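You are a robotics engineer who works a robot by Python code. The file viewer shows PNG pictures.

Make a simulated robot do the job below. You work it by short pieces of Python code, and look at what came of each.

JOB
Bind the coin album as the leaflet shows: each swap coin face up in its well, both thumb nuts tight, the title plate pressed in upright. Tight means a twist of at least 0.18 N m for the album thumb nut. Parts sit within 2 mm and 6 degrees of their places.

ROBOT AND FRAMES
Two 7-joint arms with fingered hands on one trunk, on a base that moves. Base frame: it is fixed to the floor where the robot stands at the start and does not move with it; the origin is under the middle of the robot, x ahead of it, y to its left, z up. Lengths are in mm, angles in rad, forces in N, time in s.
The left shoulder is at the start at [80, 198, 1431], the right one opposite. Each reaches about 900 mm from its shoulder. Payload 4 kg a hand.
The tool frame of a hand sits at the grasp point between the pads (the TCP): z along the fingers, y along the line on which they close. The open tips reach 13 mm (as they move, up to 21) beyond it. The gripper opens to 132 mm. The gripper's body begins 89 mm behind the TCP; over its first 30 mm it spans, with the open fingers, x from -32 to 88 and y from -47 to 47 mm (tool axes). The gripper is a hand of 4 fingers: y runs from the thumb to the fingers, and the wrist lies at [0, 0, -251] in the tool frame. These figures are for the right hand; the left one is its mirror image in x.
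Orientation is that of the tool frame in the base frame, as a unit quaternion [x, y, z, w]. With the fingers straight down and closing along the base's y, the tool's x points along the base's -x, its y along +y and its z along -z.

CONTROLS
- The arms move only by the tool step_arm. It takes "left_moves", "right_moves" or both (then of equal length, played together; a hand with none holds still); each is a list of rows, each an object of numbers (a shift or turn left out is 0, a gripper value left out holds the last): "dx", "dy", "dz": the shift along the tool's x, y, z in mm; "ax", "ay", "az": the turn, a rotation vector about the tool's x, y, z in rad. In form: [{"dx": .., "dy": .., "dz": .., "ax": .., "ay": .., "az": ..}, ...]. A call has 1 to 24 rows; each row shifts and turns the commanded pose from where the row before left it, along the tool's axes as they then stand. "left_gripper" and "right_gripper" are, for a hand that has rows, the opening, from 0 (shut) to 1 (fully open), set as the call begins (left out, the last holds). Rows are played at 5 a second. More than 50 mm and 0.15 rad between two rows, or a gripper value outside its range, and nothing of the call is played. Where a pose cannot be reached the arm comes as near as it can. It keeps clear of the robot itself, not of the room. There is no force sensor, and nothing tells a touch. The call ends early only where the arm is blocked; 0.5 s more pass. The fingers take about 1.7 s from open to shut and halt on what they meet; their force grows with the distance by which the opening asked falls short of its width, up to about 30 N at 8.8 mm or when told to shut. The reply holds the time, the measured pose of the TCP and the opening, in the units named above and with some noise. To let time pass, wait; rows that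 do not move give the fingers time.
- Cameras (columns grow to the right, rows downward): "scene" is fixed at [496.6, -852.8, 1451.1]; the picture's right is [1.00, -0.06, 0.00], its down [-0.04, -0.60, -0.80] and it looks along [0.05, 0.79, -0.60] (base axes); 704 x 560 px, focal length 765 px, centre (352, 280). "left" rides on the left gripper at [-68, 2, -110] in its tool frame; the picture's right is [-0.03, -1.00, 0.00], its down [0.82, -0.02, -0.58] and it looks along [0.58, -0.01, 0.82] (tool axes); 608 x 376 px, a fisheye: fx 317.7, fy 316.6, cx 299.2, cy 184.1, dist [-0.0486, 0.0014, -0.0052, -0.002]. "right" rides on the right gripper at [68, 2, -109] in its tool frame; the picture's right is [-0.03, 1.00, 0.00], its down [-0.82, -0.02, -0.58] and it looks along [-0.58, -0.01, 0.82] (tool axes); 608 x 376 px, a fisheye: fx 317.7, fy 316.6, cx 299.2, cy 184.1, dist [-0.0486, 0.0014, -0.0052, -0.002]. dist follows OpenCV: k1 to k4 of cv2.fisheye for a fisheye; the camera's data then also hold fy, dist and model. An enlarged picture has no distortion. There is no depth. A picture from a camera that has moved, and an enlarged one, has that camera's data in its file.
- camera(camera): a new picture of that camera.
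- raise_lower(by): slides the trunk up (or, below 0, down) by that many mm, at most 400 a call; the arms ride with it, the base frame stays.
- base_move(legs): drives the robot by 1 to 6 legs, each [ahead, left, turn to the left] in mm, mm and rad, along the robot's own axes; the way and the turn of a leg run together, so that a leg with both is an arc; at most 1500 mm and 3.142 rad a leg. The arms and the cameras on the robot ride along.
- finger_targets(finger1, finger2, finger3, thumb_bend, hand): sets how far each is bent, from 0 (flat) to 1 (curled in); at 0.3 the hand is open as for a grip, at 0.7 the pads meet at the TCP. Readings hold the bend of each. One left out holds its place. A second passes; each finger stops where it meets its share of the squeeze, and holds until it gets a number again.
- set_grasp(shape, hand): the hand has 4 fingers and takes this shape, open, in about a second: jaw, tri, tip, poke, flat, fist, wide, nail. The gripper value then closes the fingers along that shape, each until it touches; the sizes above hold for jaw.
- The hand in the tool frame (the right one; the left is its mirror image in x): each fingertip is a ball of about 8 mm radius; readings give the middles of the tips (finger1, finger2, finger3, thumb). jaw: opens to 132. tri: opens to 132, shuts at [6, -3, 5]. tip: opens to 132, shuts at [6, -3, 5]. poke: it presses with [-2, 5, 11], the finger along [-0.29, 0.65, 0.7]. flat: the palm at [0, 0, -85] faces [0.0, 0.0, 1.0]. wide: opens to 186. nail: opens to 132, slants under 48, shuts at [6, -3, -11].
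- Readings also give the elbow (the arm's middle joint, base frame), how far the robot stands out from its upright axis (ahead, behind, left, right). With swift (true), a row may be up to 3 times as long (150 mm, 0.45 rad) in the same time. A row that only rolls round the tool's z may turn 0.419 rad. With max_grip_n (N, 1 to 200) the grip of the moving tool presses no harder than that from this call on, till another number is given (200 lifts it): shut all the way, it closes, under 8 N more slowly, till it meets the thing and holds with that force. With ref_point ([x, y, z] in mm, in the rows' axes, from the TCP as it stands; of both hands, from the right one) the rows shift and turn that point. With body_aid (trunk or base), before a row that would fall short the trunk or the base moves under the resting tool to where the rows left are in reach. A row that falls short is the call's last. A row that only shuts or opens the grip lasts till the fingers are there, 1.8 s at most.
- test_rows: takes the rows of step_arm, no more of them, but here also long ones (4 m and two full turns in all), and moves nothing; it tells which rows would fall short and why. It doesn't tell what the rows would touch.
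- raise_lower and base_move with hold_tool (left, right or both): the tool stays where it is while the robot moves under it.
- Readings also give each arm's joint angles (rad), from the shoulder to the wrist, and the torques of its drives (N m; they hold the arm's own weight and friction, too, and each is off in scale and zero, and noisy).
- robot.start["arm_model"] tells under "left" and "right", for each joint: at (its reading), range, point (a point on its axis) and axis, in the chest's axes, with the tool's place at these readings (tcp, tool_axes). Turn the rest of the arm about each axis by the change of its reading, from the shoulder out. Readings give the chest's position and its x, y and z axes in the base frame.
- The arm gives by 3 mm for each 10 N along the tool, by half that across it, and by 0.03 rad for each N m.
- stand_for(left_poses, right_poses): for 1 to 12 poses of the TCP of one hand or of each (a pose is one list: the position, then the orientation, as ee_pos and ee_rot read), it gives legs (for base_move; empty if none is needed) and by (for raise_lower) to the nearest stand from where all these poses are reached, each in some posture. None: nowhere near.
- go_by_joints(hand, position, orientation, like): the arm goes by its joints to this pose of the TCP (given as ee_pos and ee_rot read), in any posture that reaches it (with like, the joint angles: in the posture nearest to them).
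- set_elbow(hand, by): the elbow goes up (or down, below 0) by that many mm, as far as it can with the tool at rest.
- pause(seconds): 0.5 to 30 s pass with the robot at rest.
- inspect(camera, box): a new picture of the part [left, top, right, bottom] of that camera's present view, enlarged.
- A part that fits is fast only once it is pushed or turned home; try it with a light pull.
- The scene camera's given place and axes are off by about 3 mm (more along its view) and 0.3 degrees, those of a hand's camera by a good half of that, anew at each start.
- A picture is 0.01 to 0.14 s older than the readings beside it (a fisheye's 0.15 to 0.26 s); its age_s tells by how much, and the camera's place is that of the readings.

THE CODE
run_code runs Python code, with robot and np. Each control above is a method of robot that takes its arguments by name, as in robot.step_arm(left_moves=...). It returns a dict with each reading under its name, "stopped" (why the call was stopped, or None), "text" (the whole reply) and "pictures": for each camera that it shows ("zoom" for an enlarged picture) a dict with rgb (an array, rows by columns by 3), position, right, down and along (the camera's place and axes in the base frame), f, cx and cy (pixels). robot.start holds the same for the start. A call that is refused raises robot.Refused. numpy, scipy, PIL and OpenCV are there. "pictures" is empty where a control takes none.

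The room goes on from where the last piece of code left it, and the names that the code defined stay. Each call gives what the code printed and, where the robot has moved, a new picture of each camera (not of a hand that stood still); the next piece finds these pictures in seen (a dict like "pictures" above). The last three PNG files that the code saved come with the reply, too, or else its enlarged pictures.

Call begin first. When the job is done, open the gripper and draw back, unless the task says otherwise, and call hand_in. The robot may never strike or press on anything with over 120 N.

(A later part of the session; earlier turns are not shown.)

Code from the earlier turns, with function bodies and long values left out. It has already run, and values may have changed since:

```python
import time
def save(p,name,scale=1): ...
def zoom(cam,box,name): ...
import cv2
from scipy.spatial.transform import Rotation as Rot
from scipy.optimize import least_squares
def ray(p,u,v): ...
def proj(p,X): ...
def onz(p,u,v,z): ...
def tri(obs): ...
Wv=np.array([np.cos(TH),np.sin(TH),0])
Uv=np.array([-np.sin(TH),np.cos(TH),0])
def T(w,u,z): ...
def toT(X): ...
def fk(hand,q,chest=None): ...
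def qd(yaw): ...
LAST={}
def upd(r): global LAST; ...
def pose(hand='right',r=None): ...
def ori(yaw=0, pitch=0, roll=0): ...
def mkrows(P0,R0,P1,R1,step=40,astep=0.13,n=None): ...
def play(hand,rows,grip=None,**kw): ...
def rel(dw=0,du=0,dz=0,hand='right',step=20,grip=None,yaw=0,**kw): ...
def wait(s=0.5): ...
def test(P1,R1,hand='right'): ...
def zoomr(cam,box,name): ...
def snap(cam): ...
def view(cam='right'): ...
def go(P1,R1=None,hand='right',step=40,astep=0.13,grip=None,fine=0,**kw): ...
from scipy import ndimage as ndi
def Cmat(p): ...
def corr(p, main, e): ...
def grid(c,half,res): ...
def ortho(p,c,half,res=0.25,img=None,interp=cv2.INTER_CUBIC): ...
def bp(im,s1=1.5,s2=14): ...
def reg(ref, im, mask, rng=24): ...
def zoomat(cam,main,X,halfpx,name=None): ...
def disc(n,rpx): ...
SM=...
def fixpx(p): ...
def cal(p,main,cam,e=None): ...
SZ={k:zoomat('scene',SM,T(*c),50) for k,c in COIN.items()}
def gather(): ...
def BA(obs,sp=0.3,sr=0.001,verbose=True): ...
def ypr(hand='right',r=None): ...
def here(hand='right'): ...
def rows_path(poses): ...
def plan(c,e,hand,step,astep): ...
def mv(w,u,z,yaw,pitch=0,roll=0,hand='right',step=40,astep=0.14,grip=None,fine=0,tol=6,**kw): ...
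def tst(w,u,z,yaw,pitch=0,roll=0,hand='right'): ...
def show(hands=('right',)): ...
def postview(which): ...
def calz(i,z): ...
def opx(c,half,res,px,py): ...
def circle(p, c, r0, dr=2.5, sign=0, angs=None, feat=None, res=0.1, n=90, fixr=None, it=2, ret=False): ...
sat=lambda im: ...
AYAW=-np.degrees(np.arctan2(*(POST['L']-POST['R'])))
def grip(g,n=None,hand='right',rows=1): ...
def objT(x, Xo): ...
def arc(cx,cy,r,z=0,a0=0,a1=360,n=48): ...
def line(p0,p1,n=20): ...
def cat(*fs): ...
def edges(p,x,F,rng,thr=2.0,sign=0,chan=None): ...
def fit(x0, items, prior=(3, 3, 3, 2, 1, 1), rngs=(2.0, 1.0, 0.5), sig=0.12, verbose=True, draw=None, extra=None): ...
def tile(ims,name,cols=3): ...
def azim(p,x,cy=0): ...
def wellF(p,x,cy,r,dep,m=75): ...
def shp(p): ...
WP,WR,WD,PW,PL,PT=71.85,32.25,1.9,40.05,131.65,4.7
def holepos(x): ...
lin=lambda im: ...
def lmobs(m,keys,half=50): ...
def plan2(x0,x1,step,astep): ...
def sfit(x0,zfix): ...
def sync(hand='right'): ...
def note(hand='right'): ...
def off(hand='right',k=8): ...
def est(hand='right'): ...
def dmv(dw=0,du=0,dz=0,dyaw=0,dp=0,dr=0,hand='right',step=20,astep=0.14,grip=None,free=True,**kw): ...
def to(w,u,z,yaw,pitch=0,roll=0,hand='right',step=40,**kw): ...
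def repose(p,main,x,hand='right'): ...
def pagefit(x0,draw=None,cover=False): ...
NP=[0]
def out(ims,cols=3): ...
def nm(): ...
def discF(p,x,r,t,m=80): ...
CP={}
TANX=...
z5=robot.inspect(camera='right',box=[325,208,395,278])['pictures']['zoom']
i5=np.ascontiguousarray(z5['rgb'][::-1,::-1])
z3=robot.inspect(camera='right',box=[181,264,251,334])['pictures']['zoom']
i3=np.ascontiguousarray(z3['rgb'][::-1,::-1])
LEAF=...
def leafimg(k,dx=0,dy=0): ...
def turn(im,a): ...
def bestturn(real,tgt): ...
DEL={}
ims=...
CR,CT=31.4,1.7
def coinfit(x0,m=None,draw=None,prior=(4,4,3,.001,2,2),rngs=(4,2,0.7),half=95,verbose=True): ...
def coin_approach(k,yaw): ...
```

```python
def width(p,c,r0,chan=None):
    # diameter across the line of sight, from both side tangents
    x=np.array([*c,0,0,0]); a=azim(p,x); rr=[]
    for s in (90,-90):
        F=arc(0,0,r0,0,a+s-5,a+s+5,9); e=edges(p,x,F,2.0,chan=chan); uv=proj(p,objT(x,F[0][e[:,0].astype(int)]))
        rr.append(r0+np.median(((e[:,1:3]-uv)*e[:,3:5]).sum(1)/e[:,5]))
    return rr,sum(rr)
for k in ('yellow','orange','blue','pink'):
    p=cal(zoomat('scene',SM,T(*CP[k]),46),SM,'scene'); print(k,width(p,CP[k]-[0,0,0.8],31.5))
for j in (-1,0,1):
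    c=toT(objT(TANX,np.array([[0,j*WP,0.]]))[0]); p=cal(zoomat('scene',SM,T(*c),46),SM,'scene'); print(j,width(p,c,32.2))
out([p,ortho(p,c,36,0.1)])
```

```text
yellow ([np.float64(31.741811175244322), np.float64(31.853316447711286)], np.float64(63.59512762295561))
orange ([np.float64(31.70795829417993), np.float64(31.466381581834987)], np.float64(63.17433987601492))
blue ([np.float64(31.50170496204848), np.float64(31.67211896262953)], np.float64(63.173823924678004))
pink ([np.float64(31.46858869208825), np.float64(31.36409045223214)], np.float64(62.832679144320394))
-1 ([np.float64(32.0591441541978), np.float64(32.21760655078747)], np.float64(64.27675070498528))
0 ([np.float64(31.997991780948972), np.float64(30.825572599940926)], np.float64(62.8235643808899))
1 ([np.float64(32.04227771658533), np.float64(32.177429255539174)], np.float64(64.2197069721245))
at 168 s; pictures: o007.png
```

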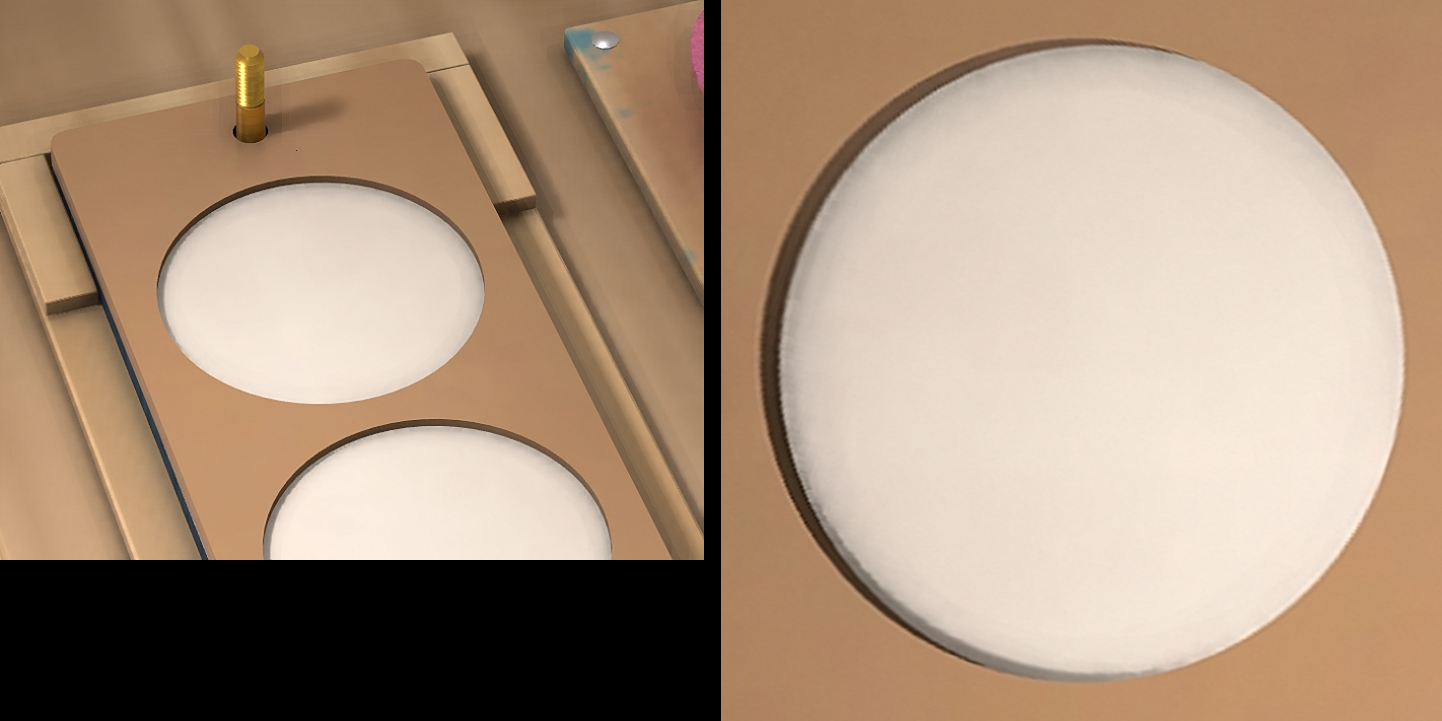

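```python
CR=31.6
x,p=coinfit([*CP['green'],0,0,0],prior=(4,4,3,.001,.3,.3))
def coin_grab(x,below=1.2,n=8):
    e=est(); dmv(x[0]-e[0],x[1]-e[1],(x[2]-CT/2+5.2+below)-e[2],step=6); wait()
    grip(0,n); wait(); print(LAST['right_gripper_width'],LAST['right_fingertips'])
coin_grab(x)
x1,p1=coinfit([*x[:3],0,0,0]); print(est())
dmv(0,0,6,step=3); dmv(0,0,24,step=8); wait()
x2,p2=coinfit([x1[0],x1[1],x1[2]+30,0,0,0]); print(est(),LAST['right_gripper_width'],LAST['right_fingertips'])
out([p1,p2,zoomat('scene',SM,T(*x2[:3]),45)])
```

```text
fit [214.025   9.456 824.011   0.      0.296  -0.237] n [80] med [0.1]
48.7 [[17.4, 32.2, 5.5], [-18.0, 32.5, 5.2], [-17.6, -31.7, 4.3], [18.8, -32.5, 4.9]]
fit [213.938   8.619 824.555  -0.     -0.948  -0.238] n [67] med [0.06]
[214.019   9.462 829.355  89.97    0.03    0.127]
fit [210.934   8.984 851.713  -0.     -6.49   -0.938] n [71] med [0.12]
[213.279   9.354 859.342  89.98    0.08    0.164] 45.5 [[18.3, 28.5, 3.6], [-18.8, 28.4, 5.2], [-18.9, -29.5, 5.0], [19.1, -31.0, 5.3]]
at 174 s; pictures: scene, right
```

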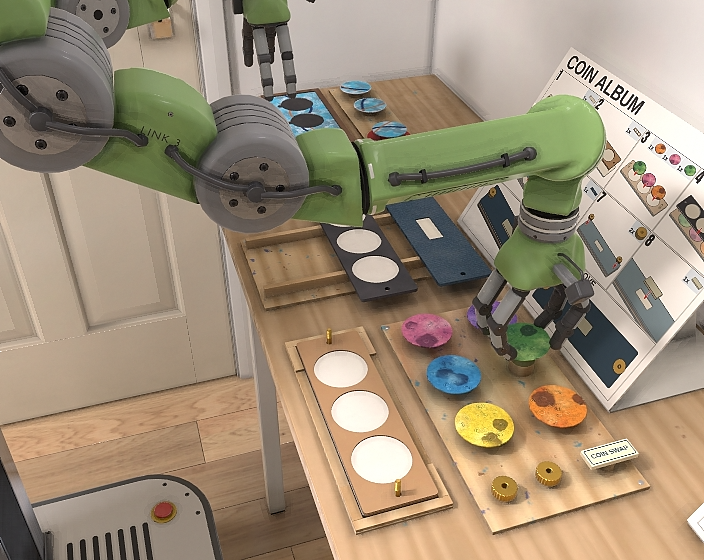

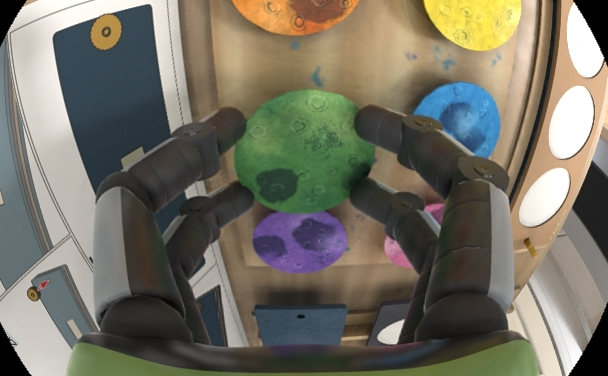

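View /workdir/runs/start0/o008.png

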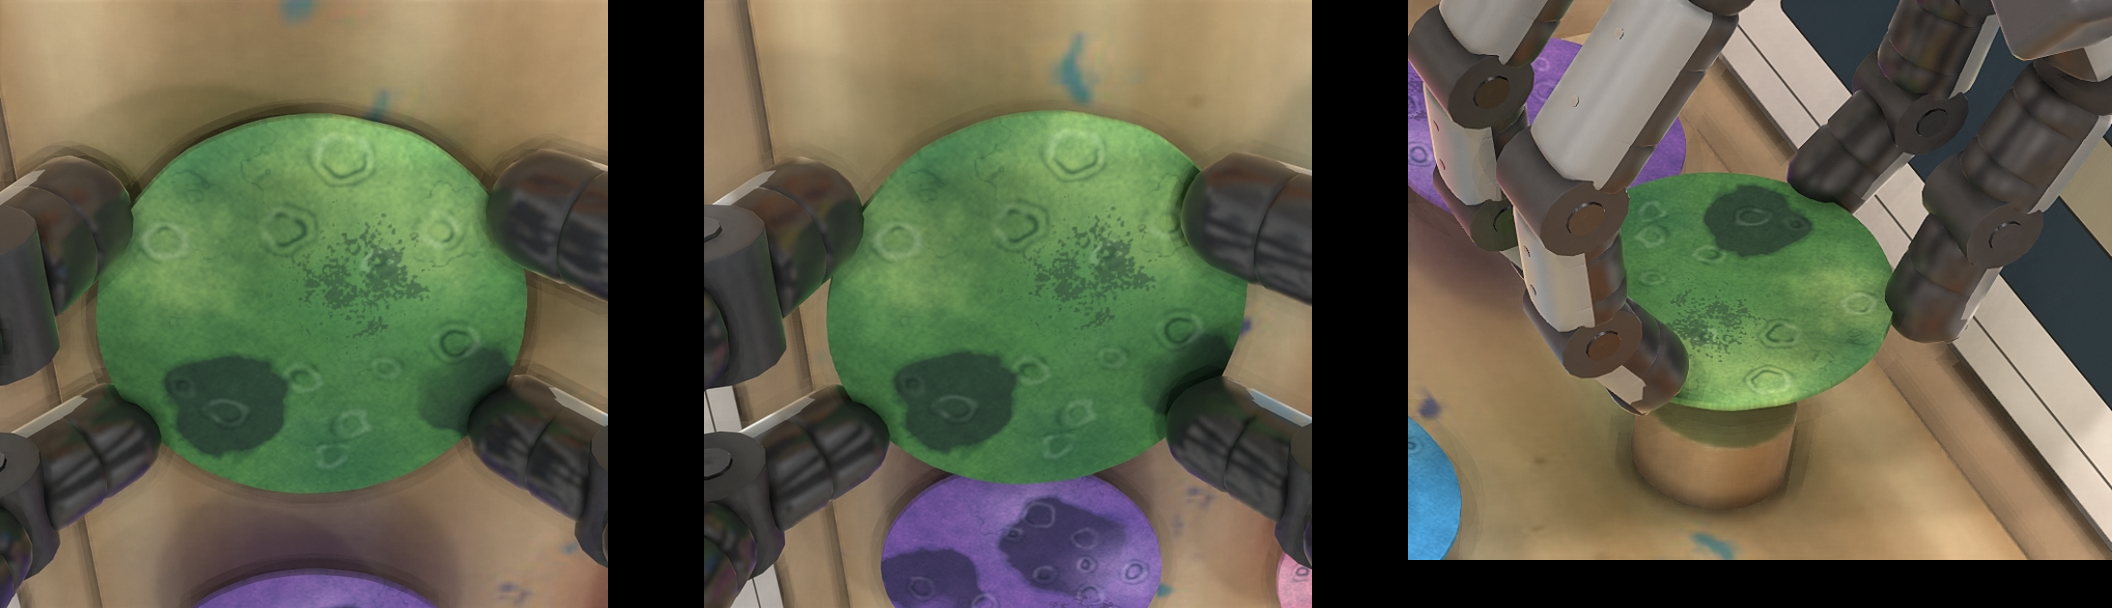

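```python
dmv(1.5,0,-27,step=14); print(LAST['right_gripper_width'],LAST['right_fingertips'])
grip(62/132); wait(); print(LAST['right_gripper_width'],LAST['right_fingertips'])
x1,p1=coinfit([213,9.5,823.8,0,0,0]); print(est())
zz=zoomat('scene',SM,T(*x1[:3]),45)
time.sleep(0.1); out([p1,zz])
```

```text
45.5 [[18.3, 28.5, 3.6], [-18.8, 28.4, 5.2], [-18.9, -29.5, 5.0], [19.1, -31.0, 5.3]]
61.9 [[18.1, 39.0, 5.3], [-17.6, 39.5, 6.3], [-18.3, -39.0, 5.9], [19.3, -38.2, 6.8]]
fit [212.523   8.58  823.123  -0.      0.396  -0.276] n [80] med [0.09]
[214.906   9.275 832.008  89.954   0.063   0.197]
at 176 s; pictures: scene, right, o009.png
```

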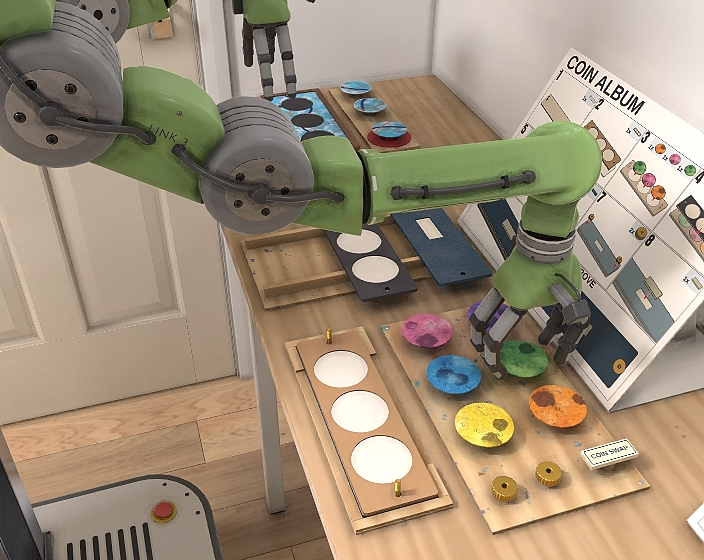

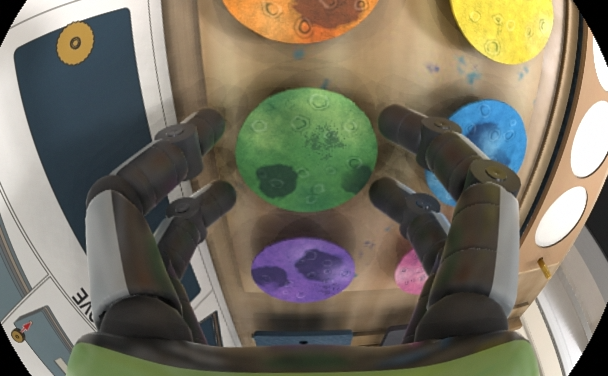

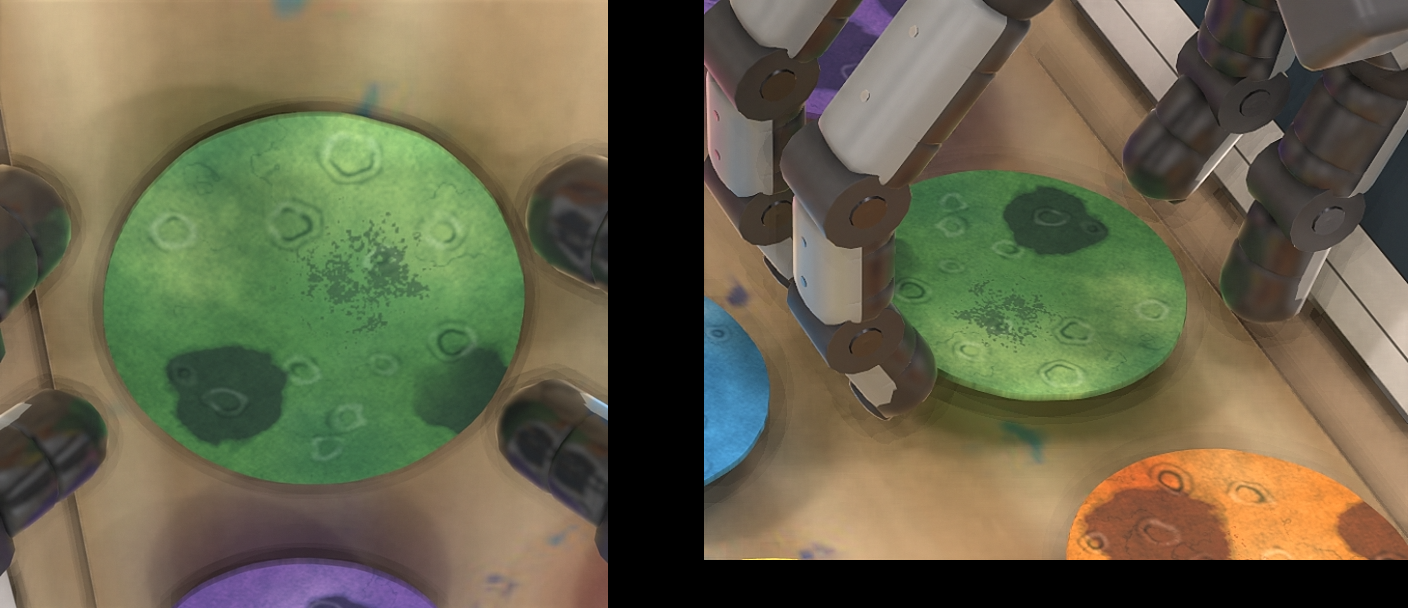

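```python
def out(ims,cols=3):
    time.sleep(0.15); NP[0]+=1; tile(ims,'o%03d.png'%NP[0],cols)
coin_grab(x1,below=-1.5,n=3)
xa,pa=coinfit([*x1[:3],0,0,0]); print('rel',xa[:3]-est()[:3])
dmv(0,0,4,step=2); wait()
xb,pb=coinfit([xa[0],xa[1],xa[2]+4,0,0,0]); print('rel',xb[:3]-est()[:3],LAST['right_gripper_width'],LAST['right_fingertips'])
wait(4)
xc,pc=coinfit(xb); print('rel',xc[:3]-est()[:3],LAST['right_gripper_width'],LAST['right_fingertips'])
out([pa,pc,zoomat('scene',SM,T(*xc[:3]),45)])
```

```text
29.1 [[18.2, 24.0, 5.1], [-18.1, 23.4, 4.7], [-17.5, -23.3, 5.8], [18.5, -23.0, 6.1]]
fit [214.117  10.15  819.985   0.      1.062   3.057] n [49] med [0.18]
rel [ 1.545  1.34  -5.954]
fit [212.223  12.067 825.98   -0.     -5.758  -1.132] n [50] med [0.19]
rel [-0.407  3.051 -4.034] 0.2 [[18.0, 7.9, 4.9], [-17.0, 6.7, 5.3], [-17.3, -11.8, 4.3], [18.7, -3.9, 5.2]]
fit [212.212  15.73  818.738  -0.     -6.362   4.094] n [54] med [0.25]
rel [ -0.418   6.714 -11.277] 0.2 [[18.0, 7.9, 4.9], [-18.1, 5.8, 5.3], [-18.2, -11.1, 4.1], [19.3, -4.0, 6.2]]
at 185 s; pictures: scene, right
```

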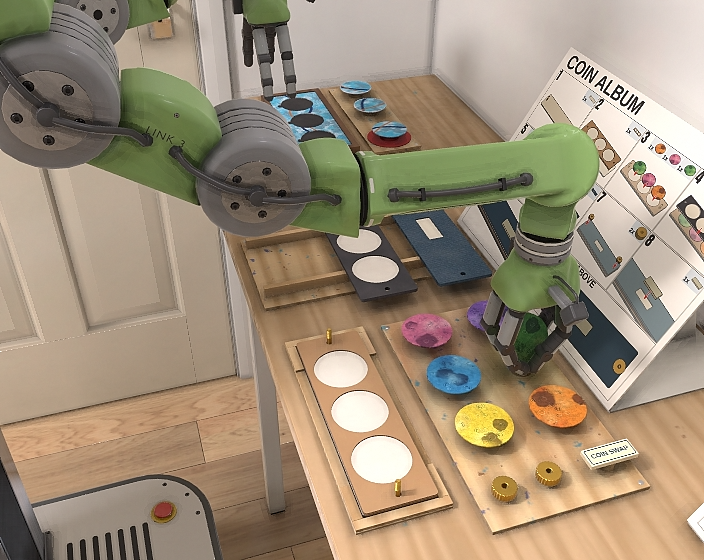

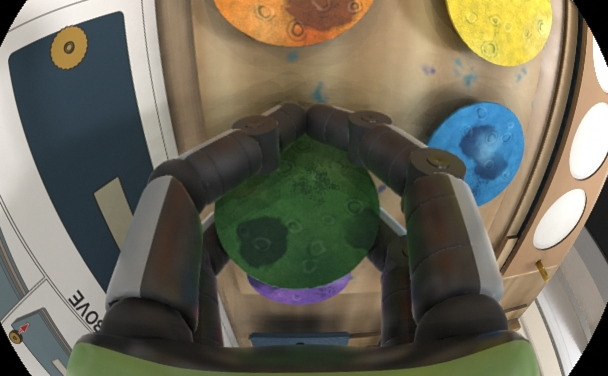

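```python
m=snap('right'); e=est(); print(e, LAST['right_bend'])
zr=zoomat('right',m,T(e[0],e[1],e[2]+20),120); zs_=zoomat('scene',SM,T(e[0],e[1],e[2]+25),45)
out([zr,zs_])
```

```text
[212.63    9.017 830.014  89.905   0.042   0.211] [0.7, 0.71, 0.69, 0.7]
at 185 s; pictures: o011.png
```

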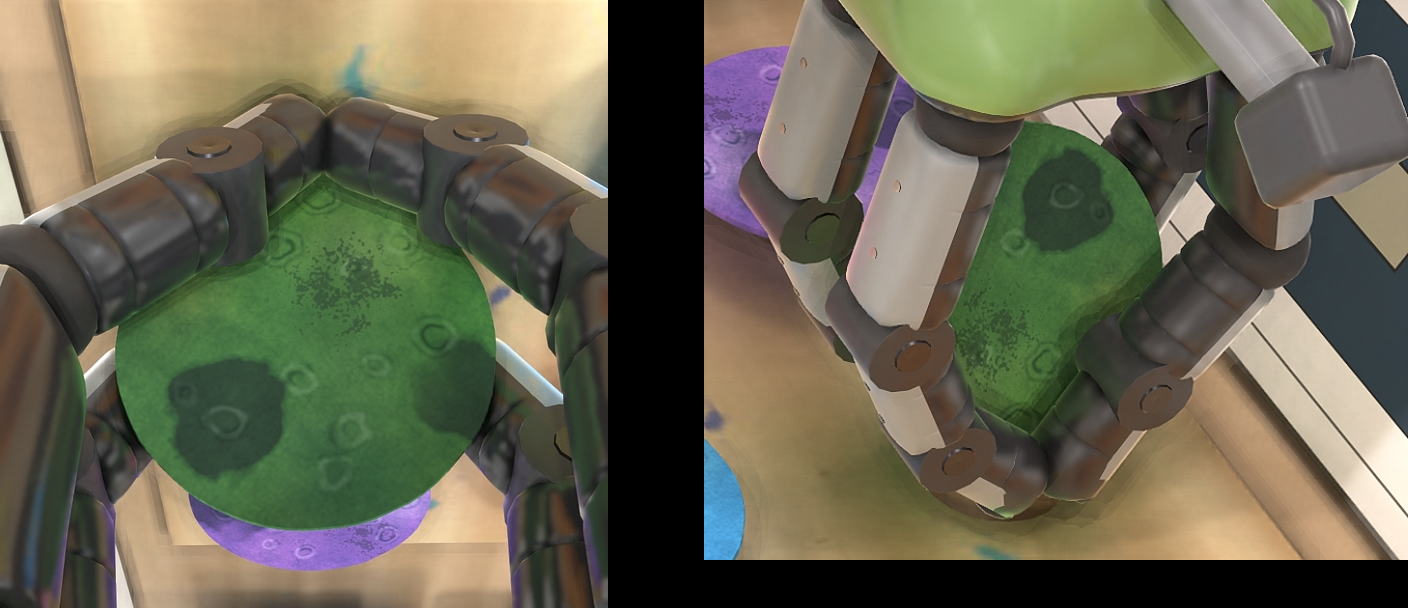

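```python
pr_=repose(zr,m,e); ps_=cal(zs_,SM,'scene')
pts={'spot':((226,420),(1065-704,196)),'ring':((302,379),(1015-704,242)),'big':((318,196),(1020-704,414)),'r2':((278,240),(1043-704,356))}
for k,(a,b) in pts.items():
    X,er=tri([(pr_,*a),(ps_,*b)]); print(k,toT(X)-[e[0],e[1],0],er)
rimR=[(116,340),(122,395),(150,452),(200,497),(260,522),(320,528),(390,514),(440,485),(478,430),(495,350),(487,295),(470,252)]
rimS=[(1035-704,121),(1080-704,133),(1120-704,165),(1150-704,210),(1162-704,255)]
def f(x):
    R=Rot.from_euler('ZYX',np.radians([0,x[3],x[4]])); n=R.apply([0,0,1.]); nw=n[0]*Wv+n[1]*Uv+np.array([0,0,n[2]]); c=T(*x[:3]); r=[]
    for p,L in ((pr_,rimR),(ps_,rimS)):
        for uv in L:
            o,d=ray(p,*uv); X=o+d*((c-o)@nw)/(d@nw); r.append(np.linalg.norm(X-c)-CR)
    for k,(a,b) in pts.items():
        X,er=tri([(pr_,*a),(ps_,*b)]); r.append(0.3*(X-c)@nw)
    return r
s=least_squares(f,[e[0],e[1]+10,845,0,50]); print(s.x,s.x[:3]-e[:3],np.round(s.fun,2))
XC=s.x
for a in (0,90,180,270): print(a,Rot.from_euler('ZYX',np.radians([0,XC[3],XC[4]])).apply([CR*np.cos(np.radians(a)),CR*np.sin(np.radians(a)),0])+XC[:3]-[e[0],e[1],0])
```

```text
spot [ 14.998  12.235 861.592] [0.7, 0.7]
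ring [  2.621   7.778 857.189] [0.68, 0.68]
big [ -1.161 -10.126 829.568] [1.2, 1.2]
r2 [  5.73   -5.192 837.379] [1.88, 1.88]
[214.626  12.574 849.354   1.564  56.997] [ 1.997  3.557 19.34 ] [ 0.25  0.04 -0.25 -0.64 -0.78 -0.59  0.07  0.61  0.1  -0.4  -0.38  0.16  0.83  0.77  0.11 -0.07 -0.39 -0.13  0.22  0.2   0.26]
0 [ 33.585   3.557 848.492]
90 [  2.72   20.77  875.846]
180 [-29.592   3.557 850.217]
270 [  1.273 -13.655 822.863]
at 185 s; pictures: none, as the robot has not moved
```

```python
m0=snap('right'); box=[210,110,390,295]
def hz(): return robot.inspect(camera='right',box=box)['pictures']['zoom']
h0=hz()
def shift(a,b,c=(300,400),r=90):
    A=a['rgb'][c[1]-r:c[1]+r,c[0]-r:c[0]+r]; B=b['rgb'][c[1]-r:c[1]+r,c[0]-r:c[0]+r]
    return reg(A,B,np.ones(A.shape[:2],bool),rng=30)
ims=[h0]
for i in range(2):
    dmv(0,0,2,step=1); wait(); h=hz(); d,s=shift(h0,h); print(d,s,LAST['right_fingertips']); ims.append(h)
    if d is None or np.abs(d).max()>5: break
out(ims+[zoomat('scene',SM,T(e[0],e[1],e[2]+15),45)],4)
```

```text
[-0.724 -3.883] 0.9956486 [[18.0, 7.9, 4.9], [-17.8, 5.5, 5.2], [-18.2, -11.1, 4.1], [19.0, -4.1, 5.3]]
[  0.295 -14.557] 0.9836428 [[18.0, 7.9, 4.9], [-17.8, 5.5, 5.2], [-18.2, -11.1, 4.1], [19.0, -4.1, 5.3]]
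at 187 s; pictures: scene
```

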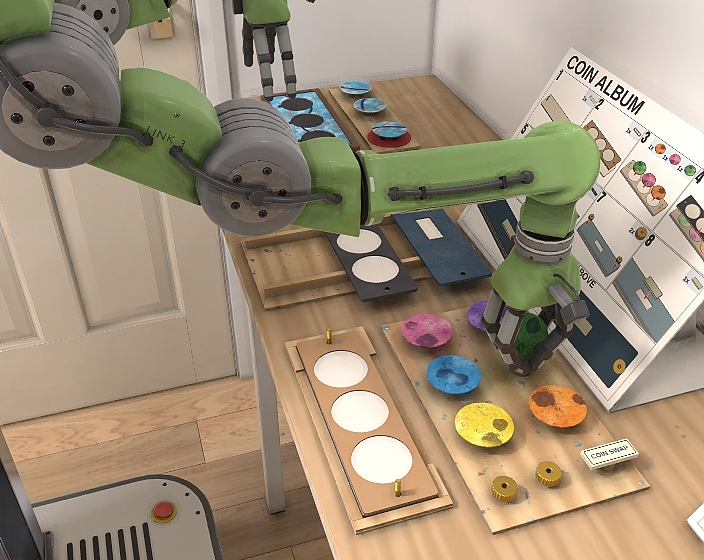

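View /workdir/runs/start0/o012.png

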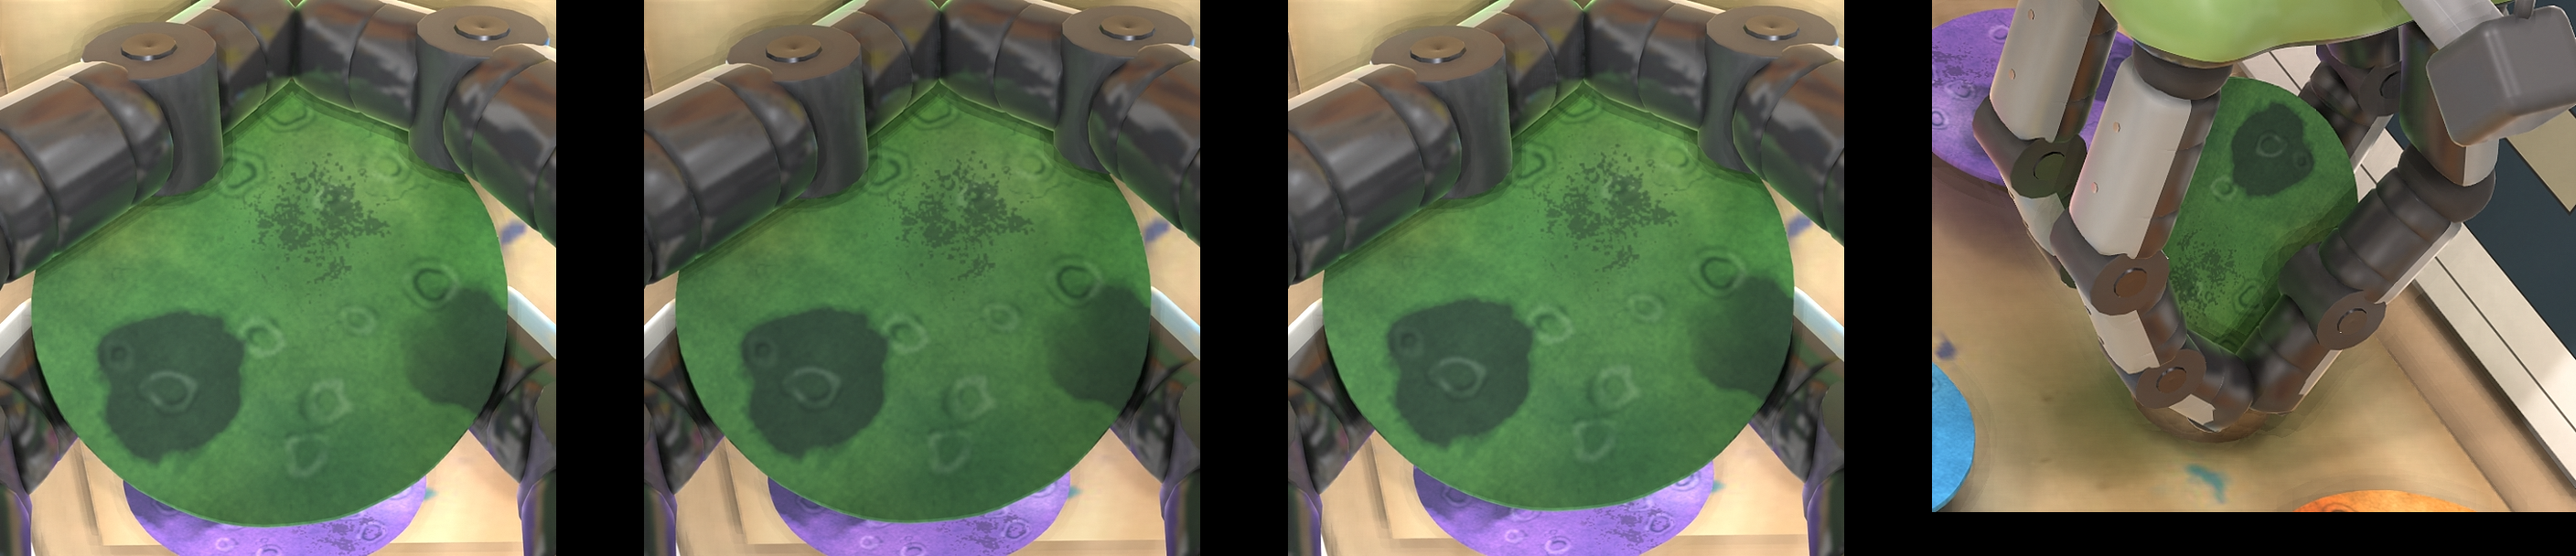

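```python
TEX={k:ortho(cal(SZ[k],SM,'scene'),CP[k],36,0.25) for k in CP}   # reference faces, yaw 0
def face(p,x,half=36,res=0.25):
    g=half-np.arange(int(round(2*half/res))+1)*res; Y,X=np.meshgrid(g,g)
    uv=proj(p,objT(x,np.c_[X.ravel(),Y.ravel(),np.zeros(X.size)])).reshape(*X.shape,2).astype(np.float32)
    return cv2.remap(p['rgb'],uv[...,0],uv[...,1],cv2.INTER_LINEAR)
def huemask(im,k):
    h=cv2.cvtColor(cv2.GaussianBlur(im,(0,0),1),cv2.COLOR_RGB2HSV).astype(int); h0=np.median(cv2.cvtColor(TEX[k],cv2.COLOR_RGB2HSV)[disc(289,110)][:,0])
    dh=np.abs((h[...,0]-h0+90)%180-90)
    return (dh<28)&(h[...,1]>55)&(h[...,2]>18)
def lg(im): return np.log(im.astype(np.float32).mean(-1)+5)
def mblur(g,m,s): 
    m=m.astype(np.float32); return cv2.GaussianBlur(g*m,(0,0),s)/(cv2.GaussianBlur(m,(0,0),s)+1e-3)
def texfit(k,ps,x0,search=None,verbose=True):
    D=disc(289,120); x=np.array(x0,float)
    def prep(s):
        r=lg(TEX[k]); return mblur(r,D,s)-mblur(r,D,s*3+14)
    def score(x,s,r,ms=None):
        o=[];mm=[]
        for j,p in enumerate(ps):
            f=face(p,x); m=(ndi.binary_erosion(huemask(f,k),iterations=3)&D) if ms is None else ms[j]
            g=lg(f); a=(mblur(g,m,s)-mblur(g,m,s*3+14))[::3,::3][m[::3,::3]]; b=r[::3,::3][m[::3,::3]]
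            o.append((a-a.mean())/(a.std()+1e-6)-(b-b.mean())/(b.std()+1e-6) if len(a)>50 else np.full(len(a),1.4)); mm.append(m)
        return np.concatenate(o),mm
    if search:
        r=prep(6); c=[(np.mean(score(np.array(xx,float),6,r)[0]**2),i) for i,xx in enumerate(search)]; x=np.array(search[min(c)[1]],float)
    for s in (8,4,2,1.2):
        r=prep(s); _,ms=score(x,s,r); xb=x.copy()
        sol=least_squares(lambda d:np.r_[score(xb+d-1,s,r,ms)[0],(d-1)*0.3],np.ones(6),diff_step=0.08,max_nfev=12); x=xb+sol.x-1
    q=1-np.mean(score(x,1.2,r)[0]**2)/2
    if verbose: print('tex',x,'ncc',round(q,2))
    return x
def lookcoin(k,x0,search=None):
    m=snap('right'); e=est(); c=T(*x0[:3])
    pr=repose(zoomat('right',m,c,125),m,e); ps=cal(zoomat('scene',SM,c,48),SM,'scene')
    x=texfit(k,[pr,ps],x0,search); R=Rot.from_euler('ZYX',np.radians(x[3:6])); n=R.apply([0,0,1.]); dn=np.array([0,0,-1.])+n*n[2]; dn/=np.linalg.norm(dn)+1e-9
    print('tilt',round(np.degrees(np.arccos(n[2])),1),'low edge',x[:3]+CR*dn,'centre-TCP',x[:3]-e[:3],'tips',LAST['right_fingertips'])
    return x,pr,ps
t0=time.time()
xg,pr_,ps_=lookcoin('green',[214.6,12.5,849,0,1.5,57]); print(time.time()-t0)
out([face(pr_,xg),face(ps_,xg),TEX['green']])
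```

```text
tex [213.734  15.899 849.436   6.028  -0.307  78.245] ncc 0.47
tilt 78.2 low edge [214.403   9.496 818.499] centre-TCP [ 1.437  6.657 15.766] tips [[18.0, 7.9, 4.9], [-17.8, 5.5, 5.2], [-18.2, -11.1, 4.1], [19.0, -4.1, 5.3]]
16.85246753692627
at 187 s; pictures: o013.png
```

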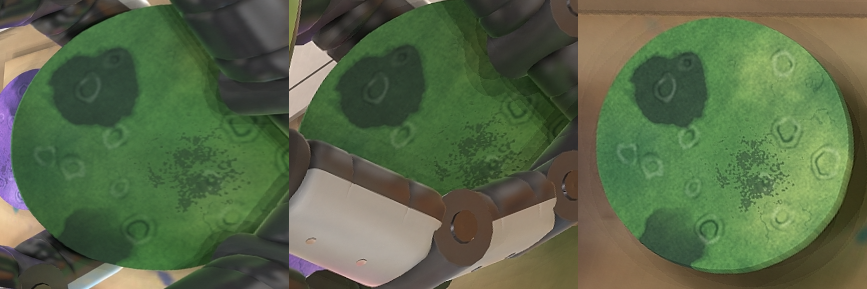

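```python
def hp(im): 
    g=lg(im); return cv2.GaussianBlur(g,(0,0),1.2)-cv2.GaussianBlur(g,(0,0),7)
def matches(k,p,x,rng):
    f=face(p,x); a=hp(TEX[k]); b=hp(f); mk=huemask(f,k); o=[]; h=16
    for py in range(32,260,14):
        for px in range(32,260,14):
            if np.hypot(px-144,py-144)>104: continue
            t=a[py-h:py+h+1,px-h:px+h+1]
            if t.std()<0.012: continue
            y0,x0=max(0,py-h-rng),max(0,px-h-rng); r=cv2.matchTemplate(b[y0:py+h+1+rng,x0:px+h+1+rng],t,cv2.TM_CCOEFF_NORMED)
            j,i=np.unravel_index(r.argmax(),r.shape); s=r[j,i]
            if s<0.62 or not(0<i<r.shape[1]-1 and 0<j<r.shape[0]-1): continue
            qx=x0+h+i+(r[j,i-1]-r[j,i+1])/(2*(r[j,i-1]-2*s+r[j,i+1])); qy=y0+h+j+(r[j-1,i]-r[j+1,i])/(2*(r[j-1,i]-2*s+r[j+1,i]))
            if mk[int(qy)-h:int(qy)+h,int(qx)-h:int(qx)+h].mean()<0.9: continue
            o.append([36-py*.25,36-px*.25,0,*proj(p,objT(x,np.array([[36-qy*.25,36-qx*.25,0]])))[0]])
    return np.array(o).reshape(-1,5)
def texfit(k,ps,x0,search=None,verbose=True,prior=(10,10,10,15,15,15)):
    x=np.array(x0,float)
    if search: x=np.array(max(search,key=lambda xx:len(matches(k,ps[0],np.array(xx,float),36))),float)
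    x00=x.copy()
    for rng,fs in ((36,6),(16,3),(6,1.5)):
        M=[matches(k,p,x,rng) for p in ps]
        def f(x):
            r=[((proj(p,objT(x,m[:,:3]))-m[:,3:])*np.linalg.norm(p['position']-T(*x00[:3]))/p['f']/(0.1 if j==0 else 0.3)).ravel() for j,(p,m) in enumerate(zip(ps,M)) if len(m)]
            return np.concatenate(r+[(x-x00)/np.array(prior)])
        s=least_squares(f,x,loss='cauchy',f_scale=fs); x=s.x
    if verbose: print('tex',x,'n',[len(m) for m in M],'med',round(np.median(np.abs(s.fun)),2))
    return x
t0=time.time()
xg,pr_,ps_=lookcoin('green',[214.6,12.5,849,0,1.5,57]); print(time.time()-t0)
out([face(pr_,xg),face(ps_,xg),TEX['green']])
```

```text
tex [214.198  12.377 850.355   2.462  -3.443  61.213] n [136, 72] med 0.44
tilt 61.3 low edge [214.35   -2.812 822.645] centre-TCP [ 1.901  3.135 16.685] tips [[18.0, 7.9, 4.9], [-17.8, 5.5, 5.2], [-18.2, -11.1, 4.1], [19.0, -4.1, 5.3]]
7.71459174156189
at 187 s; pictures: o014.png
```

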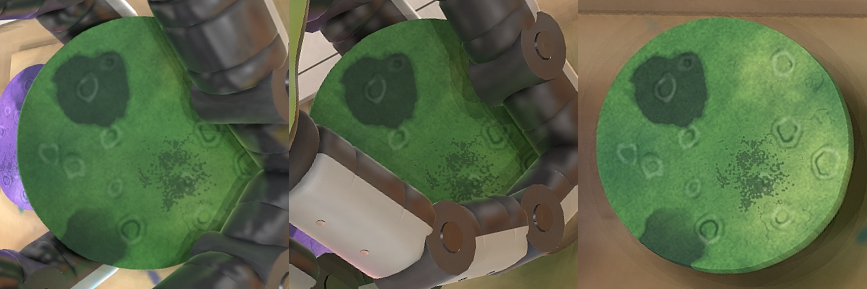

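```python
def leanset(x,tilts,dus=(0,)):
    R=Rot.from_euler('ZYX',np.radians(x[3:6])); low=x[:3]+R.apply([0,-CR,0]); o=[]
    for t in tilts:
        for du in dus:
            y=np.array(x,float); y[5]=t; y[:3]=low+[0,du,0]+Rot.from_euler('ZYX',np.radians(y[3:6])).apply([0,CR,0]); o.append(y)
    return o
r=upd(robot.finger_targets(finger2=0.655,finger3=0.655,hand='right')); wait(); print(LAST['right_bend'])
xg,pr_,ps_=lookcoin('green',xg,leanset(xg,[62,57,52,47,42,37]))
out([pr_,ps_])
```

```text
[0.7, 0.69, 0.65, 0.7]
tex [213.085  13.056 849.64    4.278  -4.039  59.509] n [142, 72] med 0.21
tilt 59.6 low edge [213.616  -2.93  822.387] centre-TCP [ 0.788  3.814 15.97 ] tips [[18.0, 7.9, 4.9], [-18.7, 10.9, 5.1], [-18.0, -16.3, 4.8], [17.7, -4.4, 5.3]]
at 189 s; pictures: scene, o015.png
```

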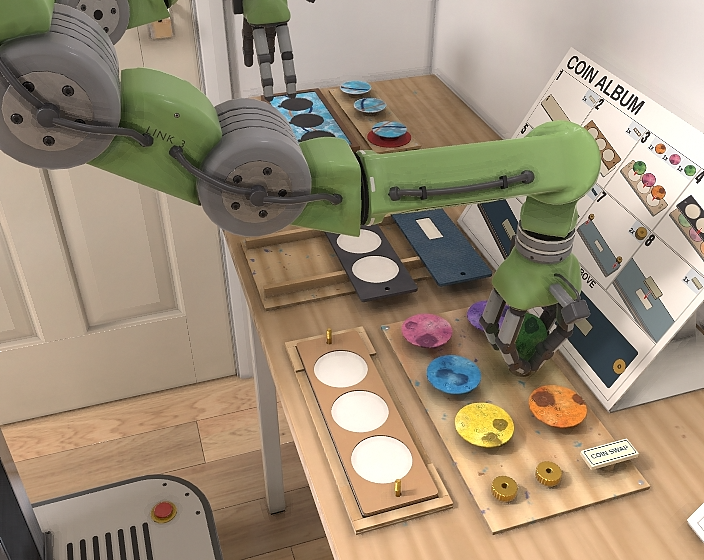

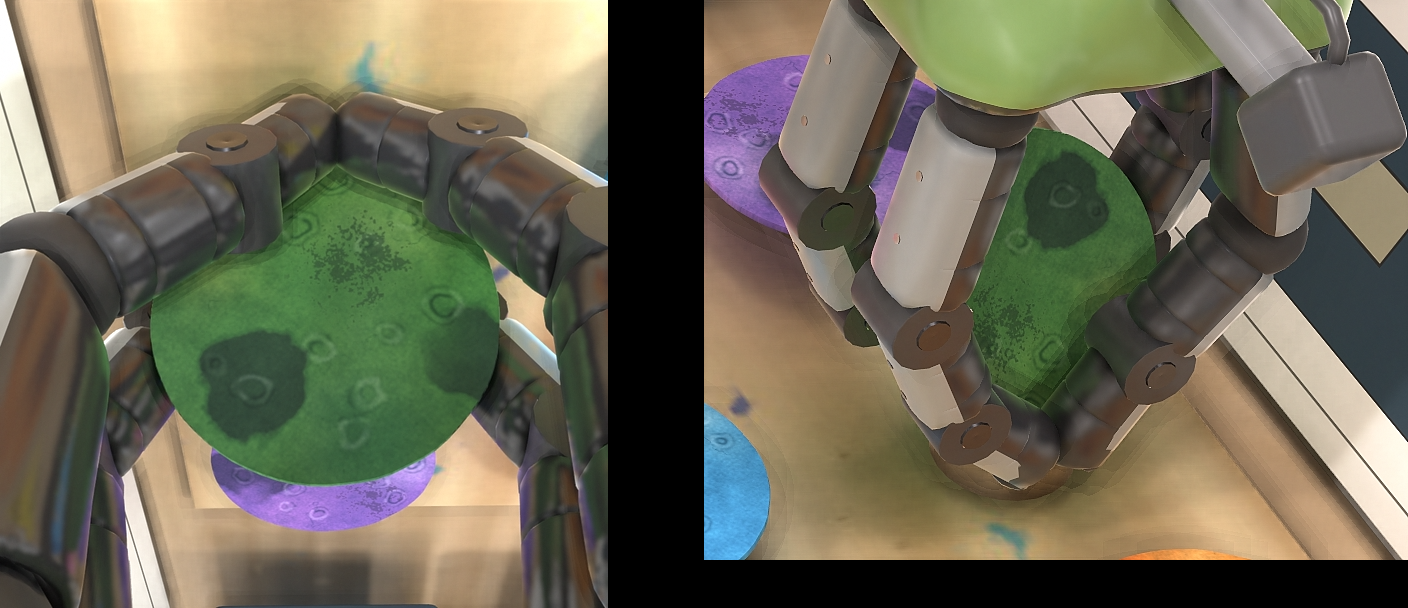

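```python
r=upd(robot.finger_targets(finger2=0.60,finger3=0.615,hand='right')); wait(); print(LAST['right_bend'])
xg,pr_,ps_=lookcoin('green',xg,leanset(xg,[60,55,50,45,40,35]))
out([pr_,ps_])
```

```text
[0.7, 0.66, 0.61, 0.7]
tex [212.047  15.811 847.726  10.026  -2.357  53.39 ] n [142, 69] med 0.18
tilt 53.4 low edge [214.758  -2.822 822.348] centre-TCP [-0.25   6.569 14.056] tips [[18.0, 7.9, 4.9], [-18.5, 15.0, 4.7], [-18.7, -22.8, 5.1], [17.7, -4.4, 5.3]]
at 191 s; pictures: scene, o016.png
```

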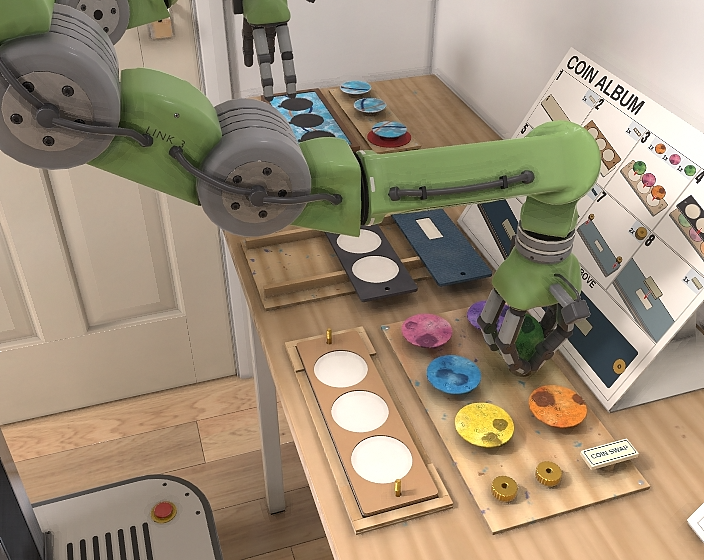

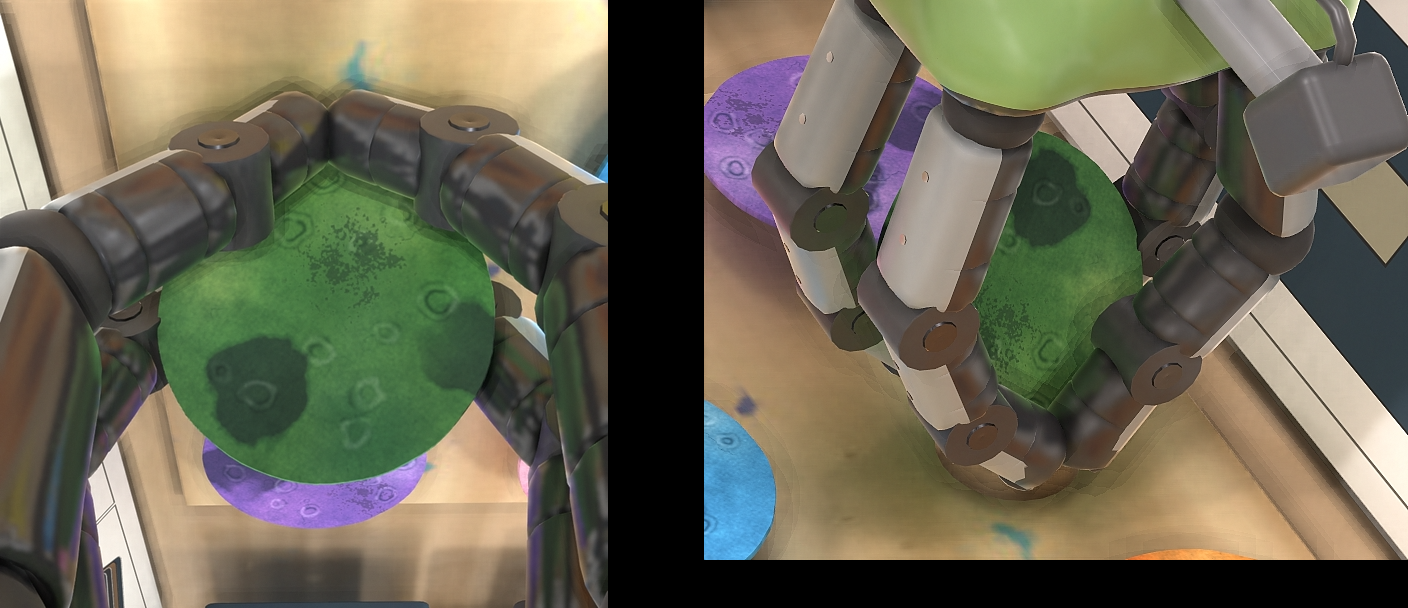

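```python
dmv(0,0,1.5,step=1); wait(); print(LAST['right_bend'],LAST['right_fingertips'])
r=upd(robot.finger_targets(finger2=0.585,finger3=0.585,hand='right')); wait(); print(LAST['right_bend'])
xg,pr_,ps_=lookcoin('green',xg,leanset(xg,[55,50,45,40,35,30]))
out([pr_,ps_])
```

```text
[0.7, 0.6, 0.61, 0.7] [[18.0, 7.9, 4.9], [-18.0, 24.0, 4.7], [-18.7, -22.8, 5.1], [17.7, -4.4, 5.3]]
[0.7, 0.58, 0.58, 0.7]
tex [210.751  18.403 842.468  10.638  -6.997  38.063] n [140, 53] med 0.25
tilt 38.6 low edge [211.525  -6.28  822.751] centre-TCP [-1.491  9.211  7.293] tips [[18.0, 7.9, 4.9], [-18.4, 27.3, 4.9], [-17.5, -27.7, 4.8], [17.7, -4.4, 5.3]]
at 194 s; pictures: scene, o017.png
```

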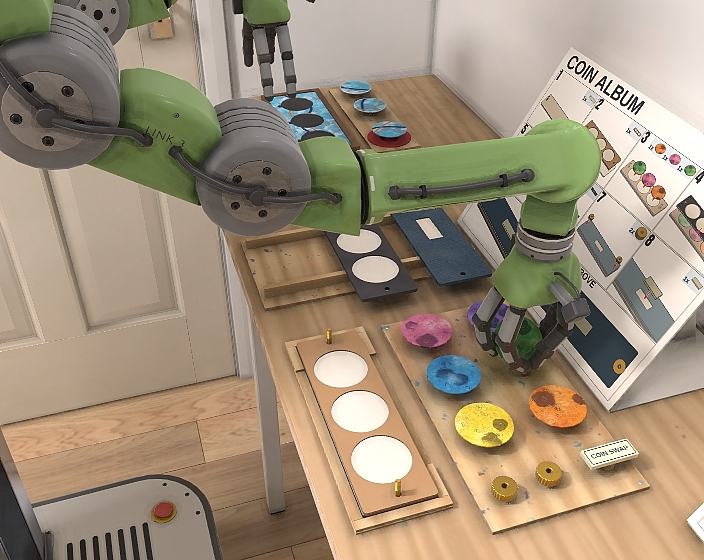

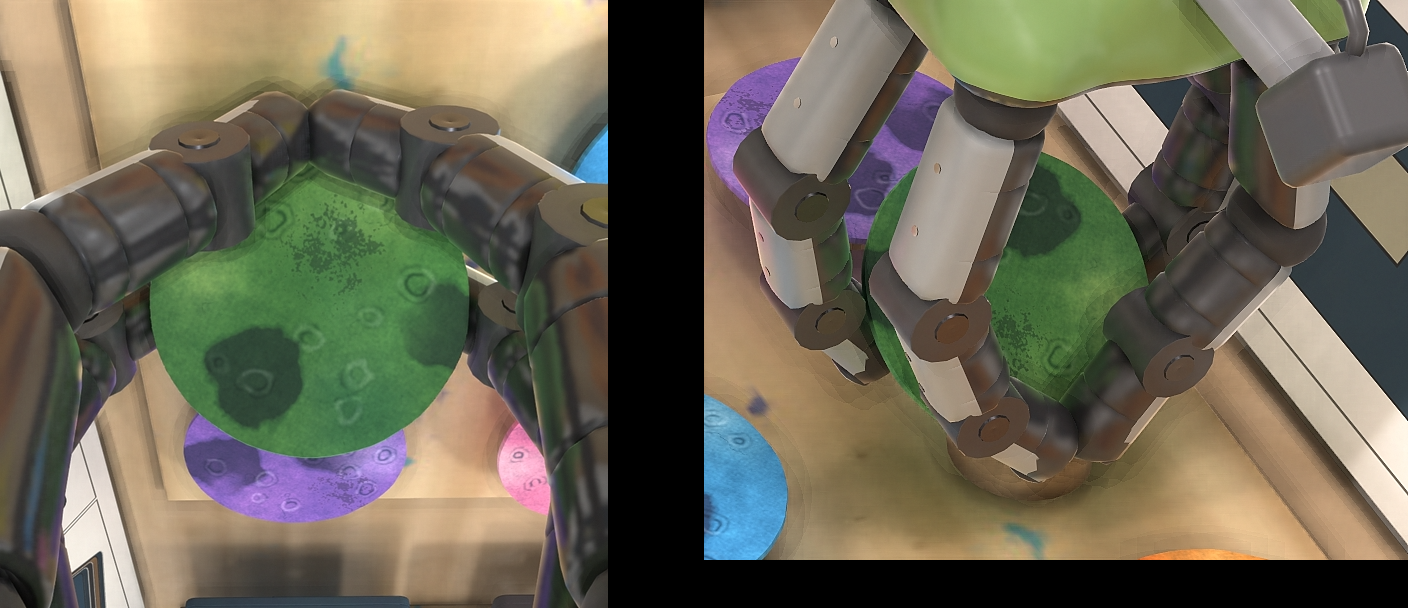

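```python
r=upd(robot.finger_targets(finger2=0.555,finger3=0.555,hand='right')); wait(); print(LAST['right_bend'])
xg,pr_,ps_=lookcoin('green',xg,leanset(xg,[38,33,28,23,18,12],(0,-3)))
out([pr_,ps_])
```

```text
[0.7, 0.55, 0.55, 0.7]
tex [210.809  20.226 840.065  11.308  -5.653  32.312] n [142, 50] med 0.24
tilt 32.7 low edge [211.948  -6.326 822.971] centre-TCP [-1.433 11.035  4.891] tips [[18.0, 7.9, 4.9], [-18.2, 32.0, 5.0], [-17.8, -32.3, 5.1], [17.7, -4.4, 5.3]]
at 196 s; pictures: scene, o018.png
```

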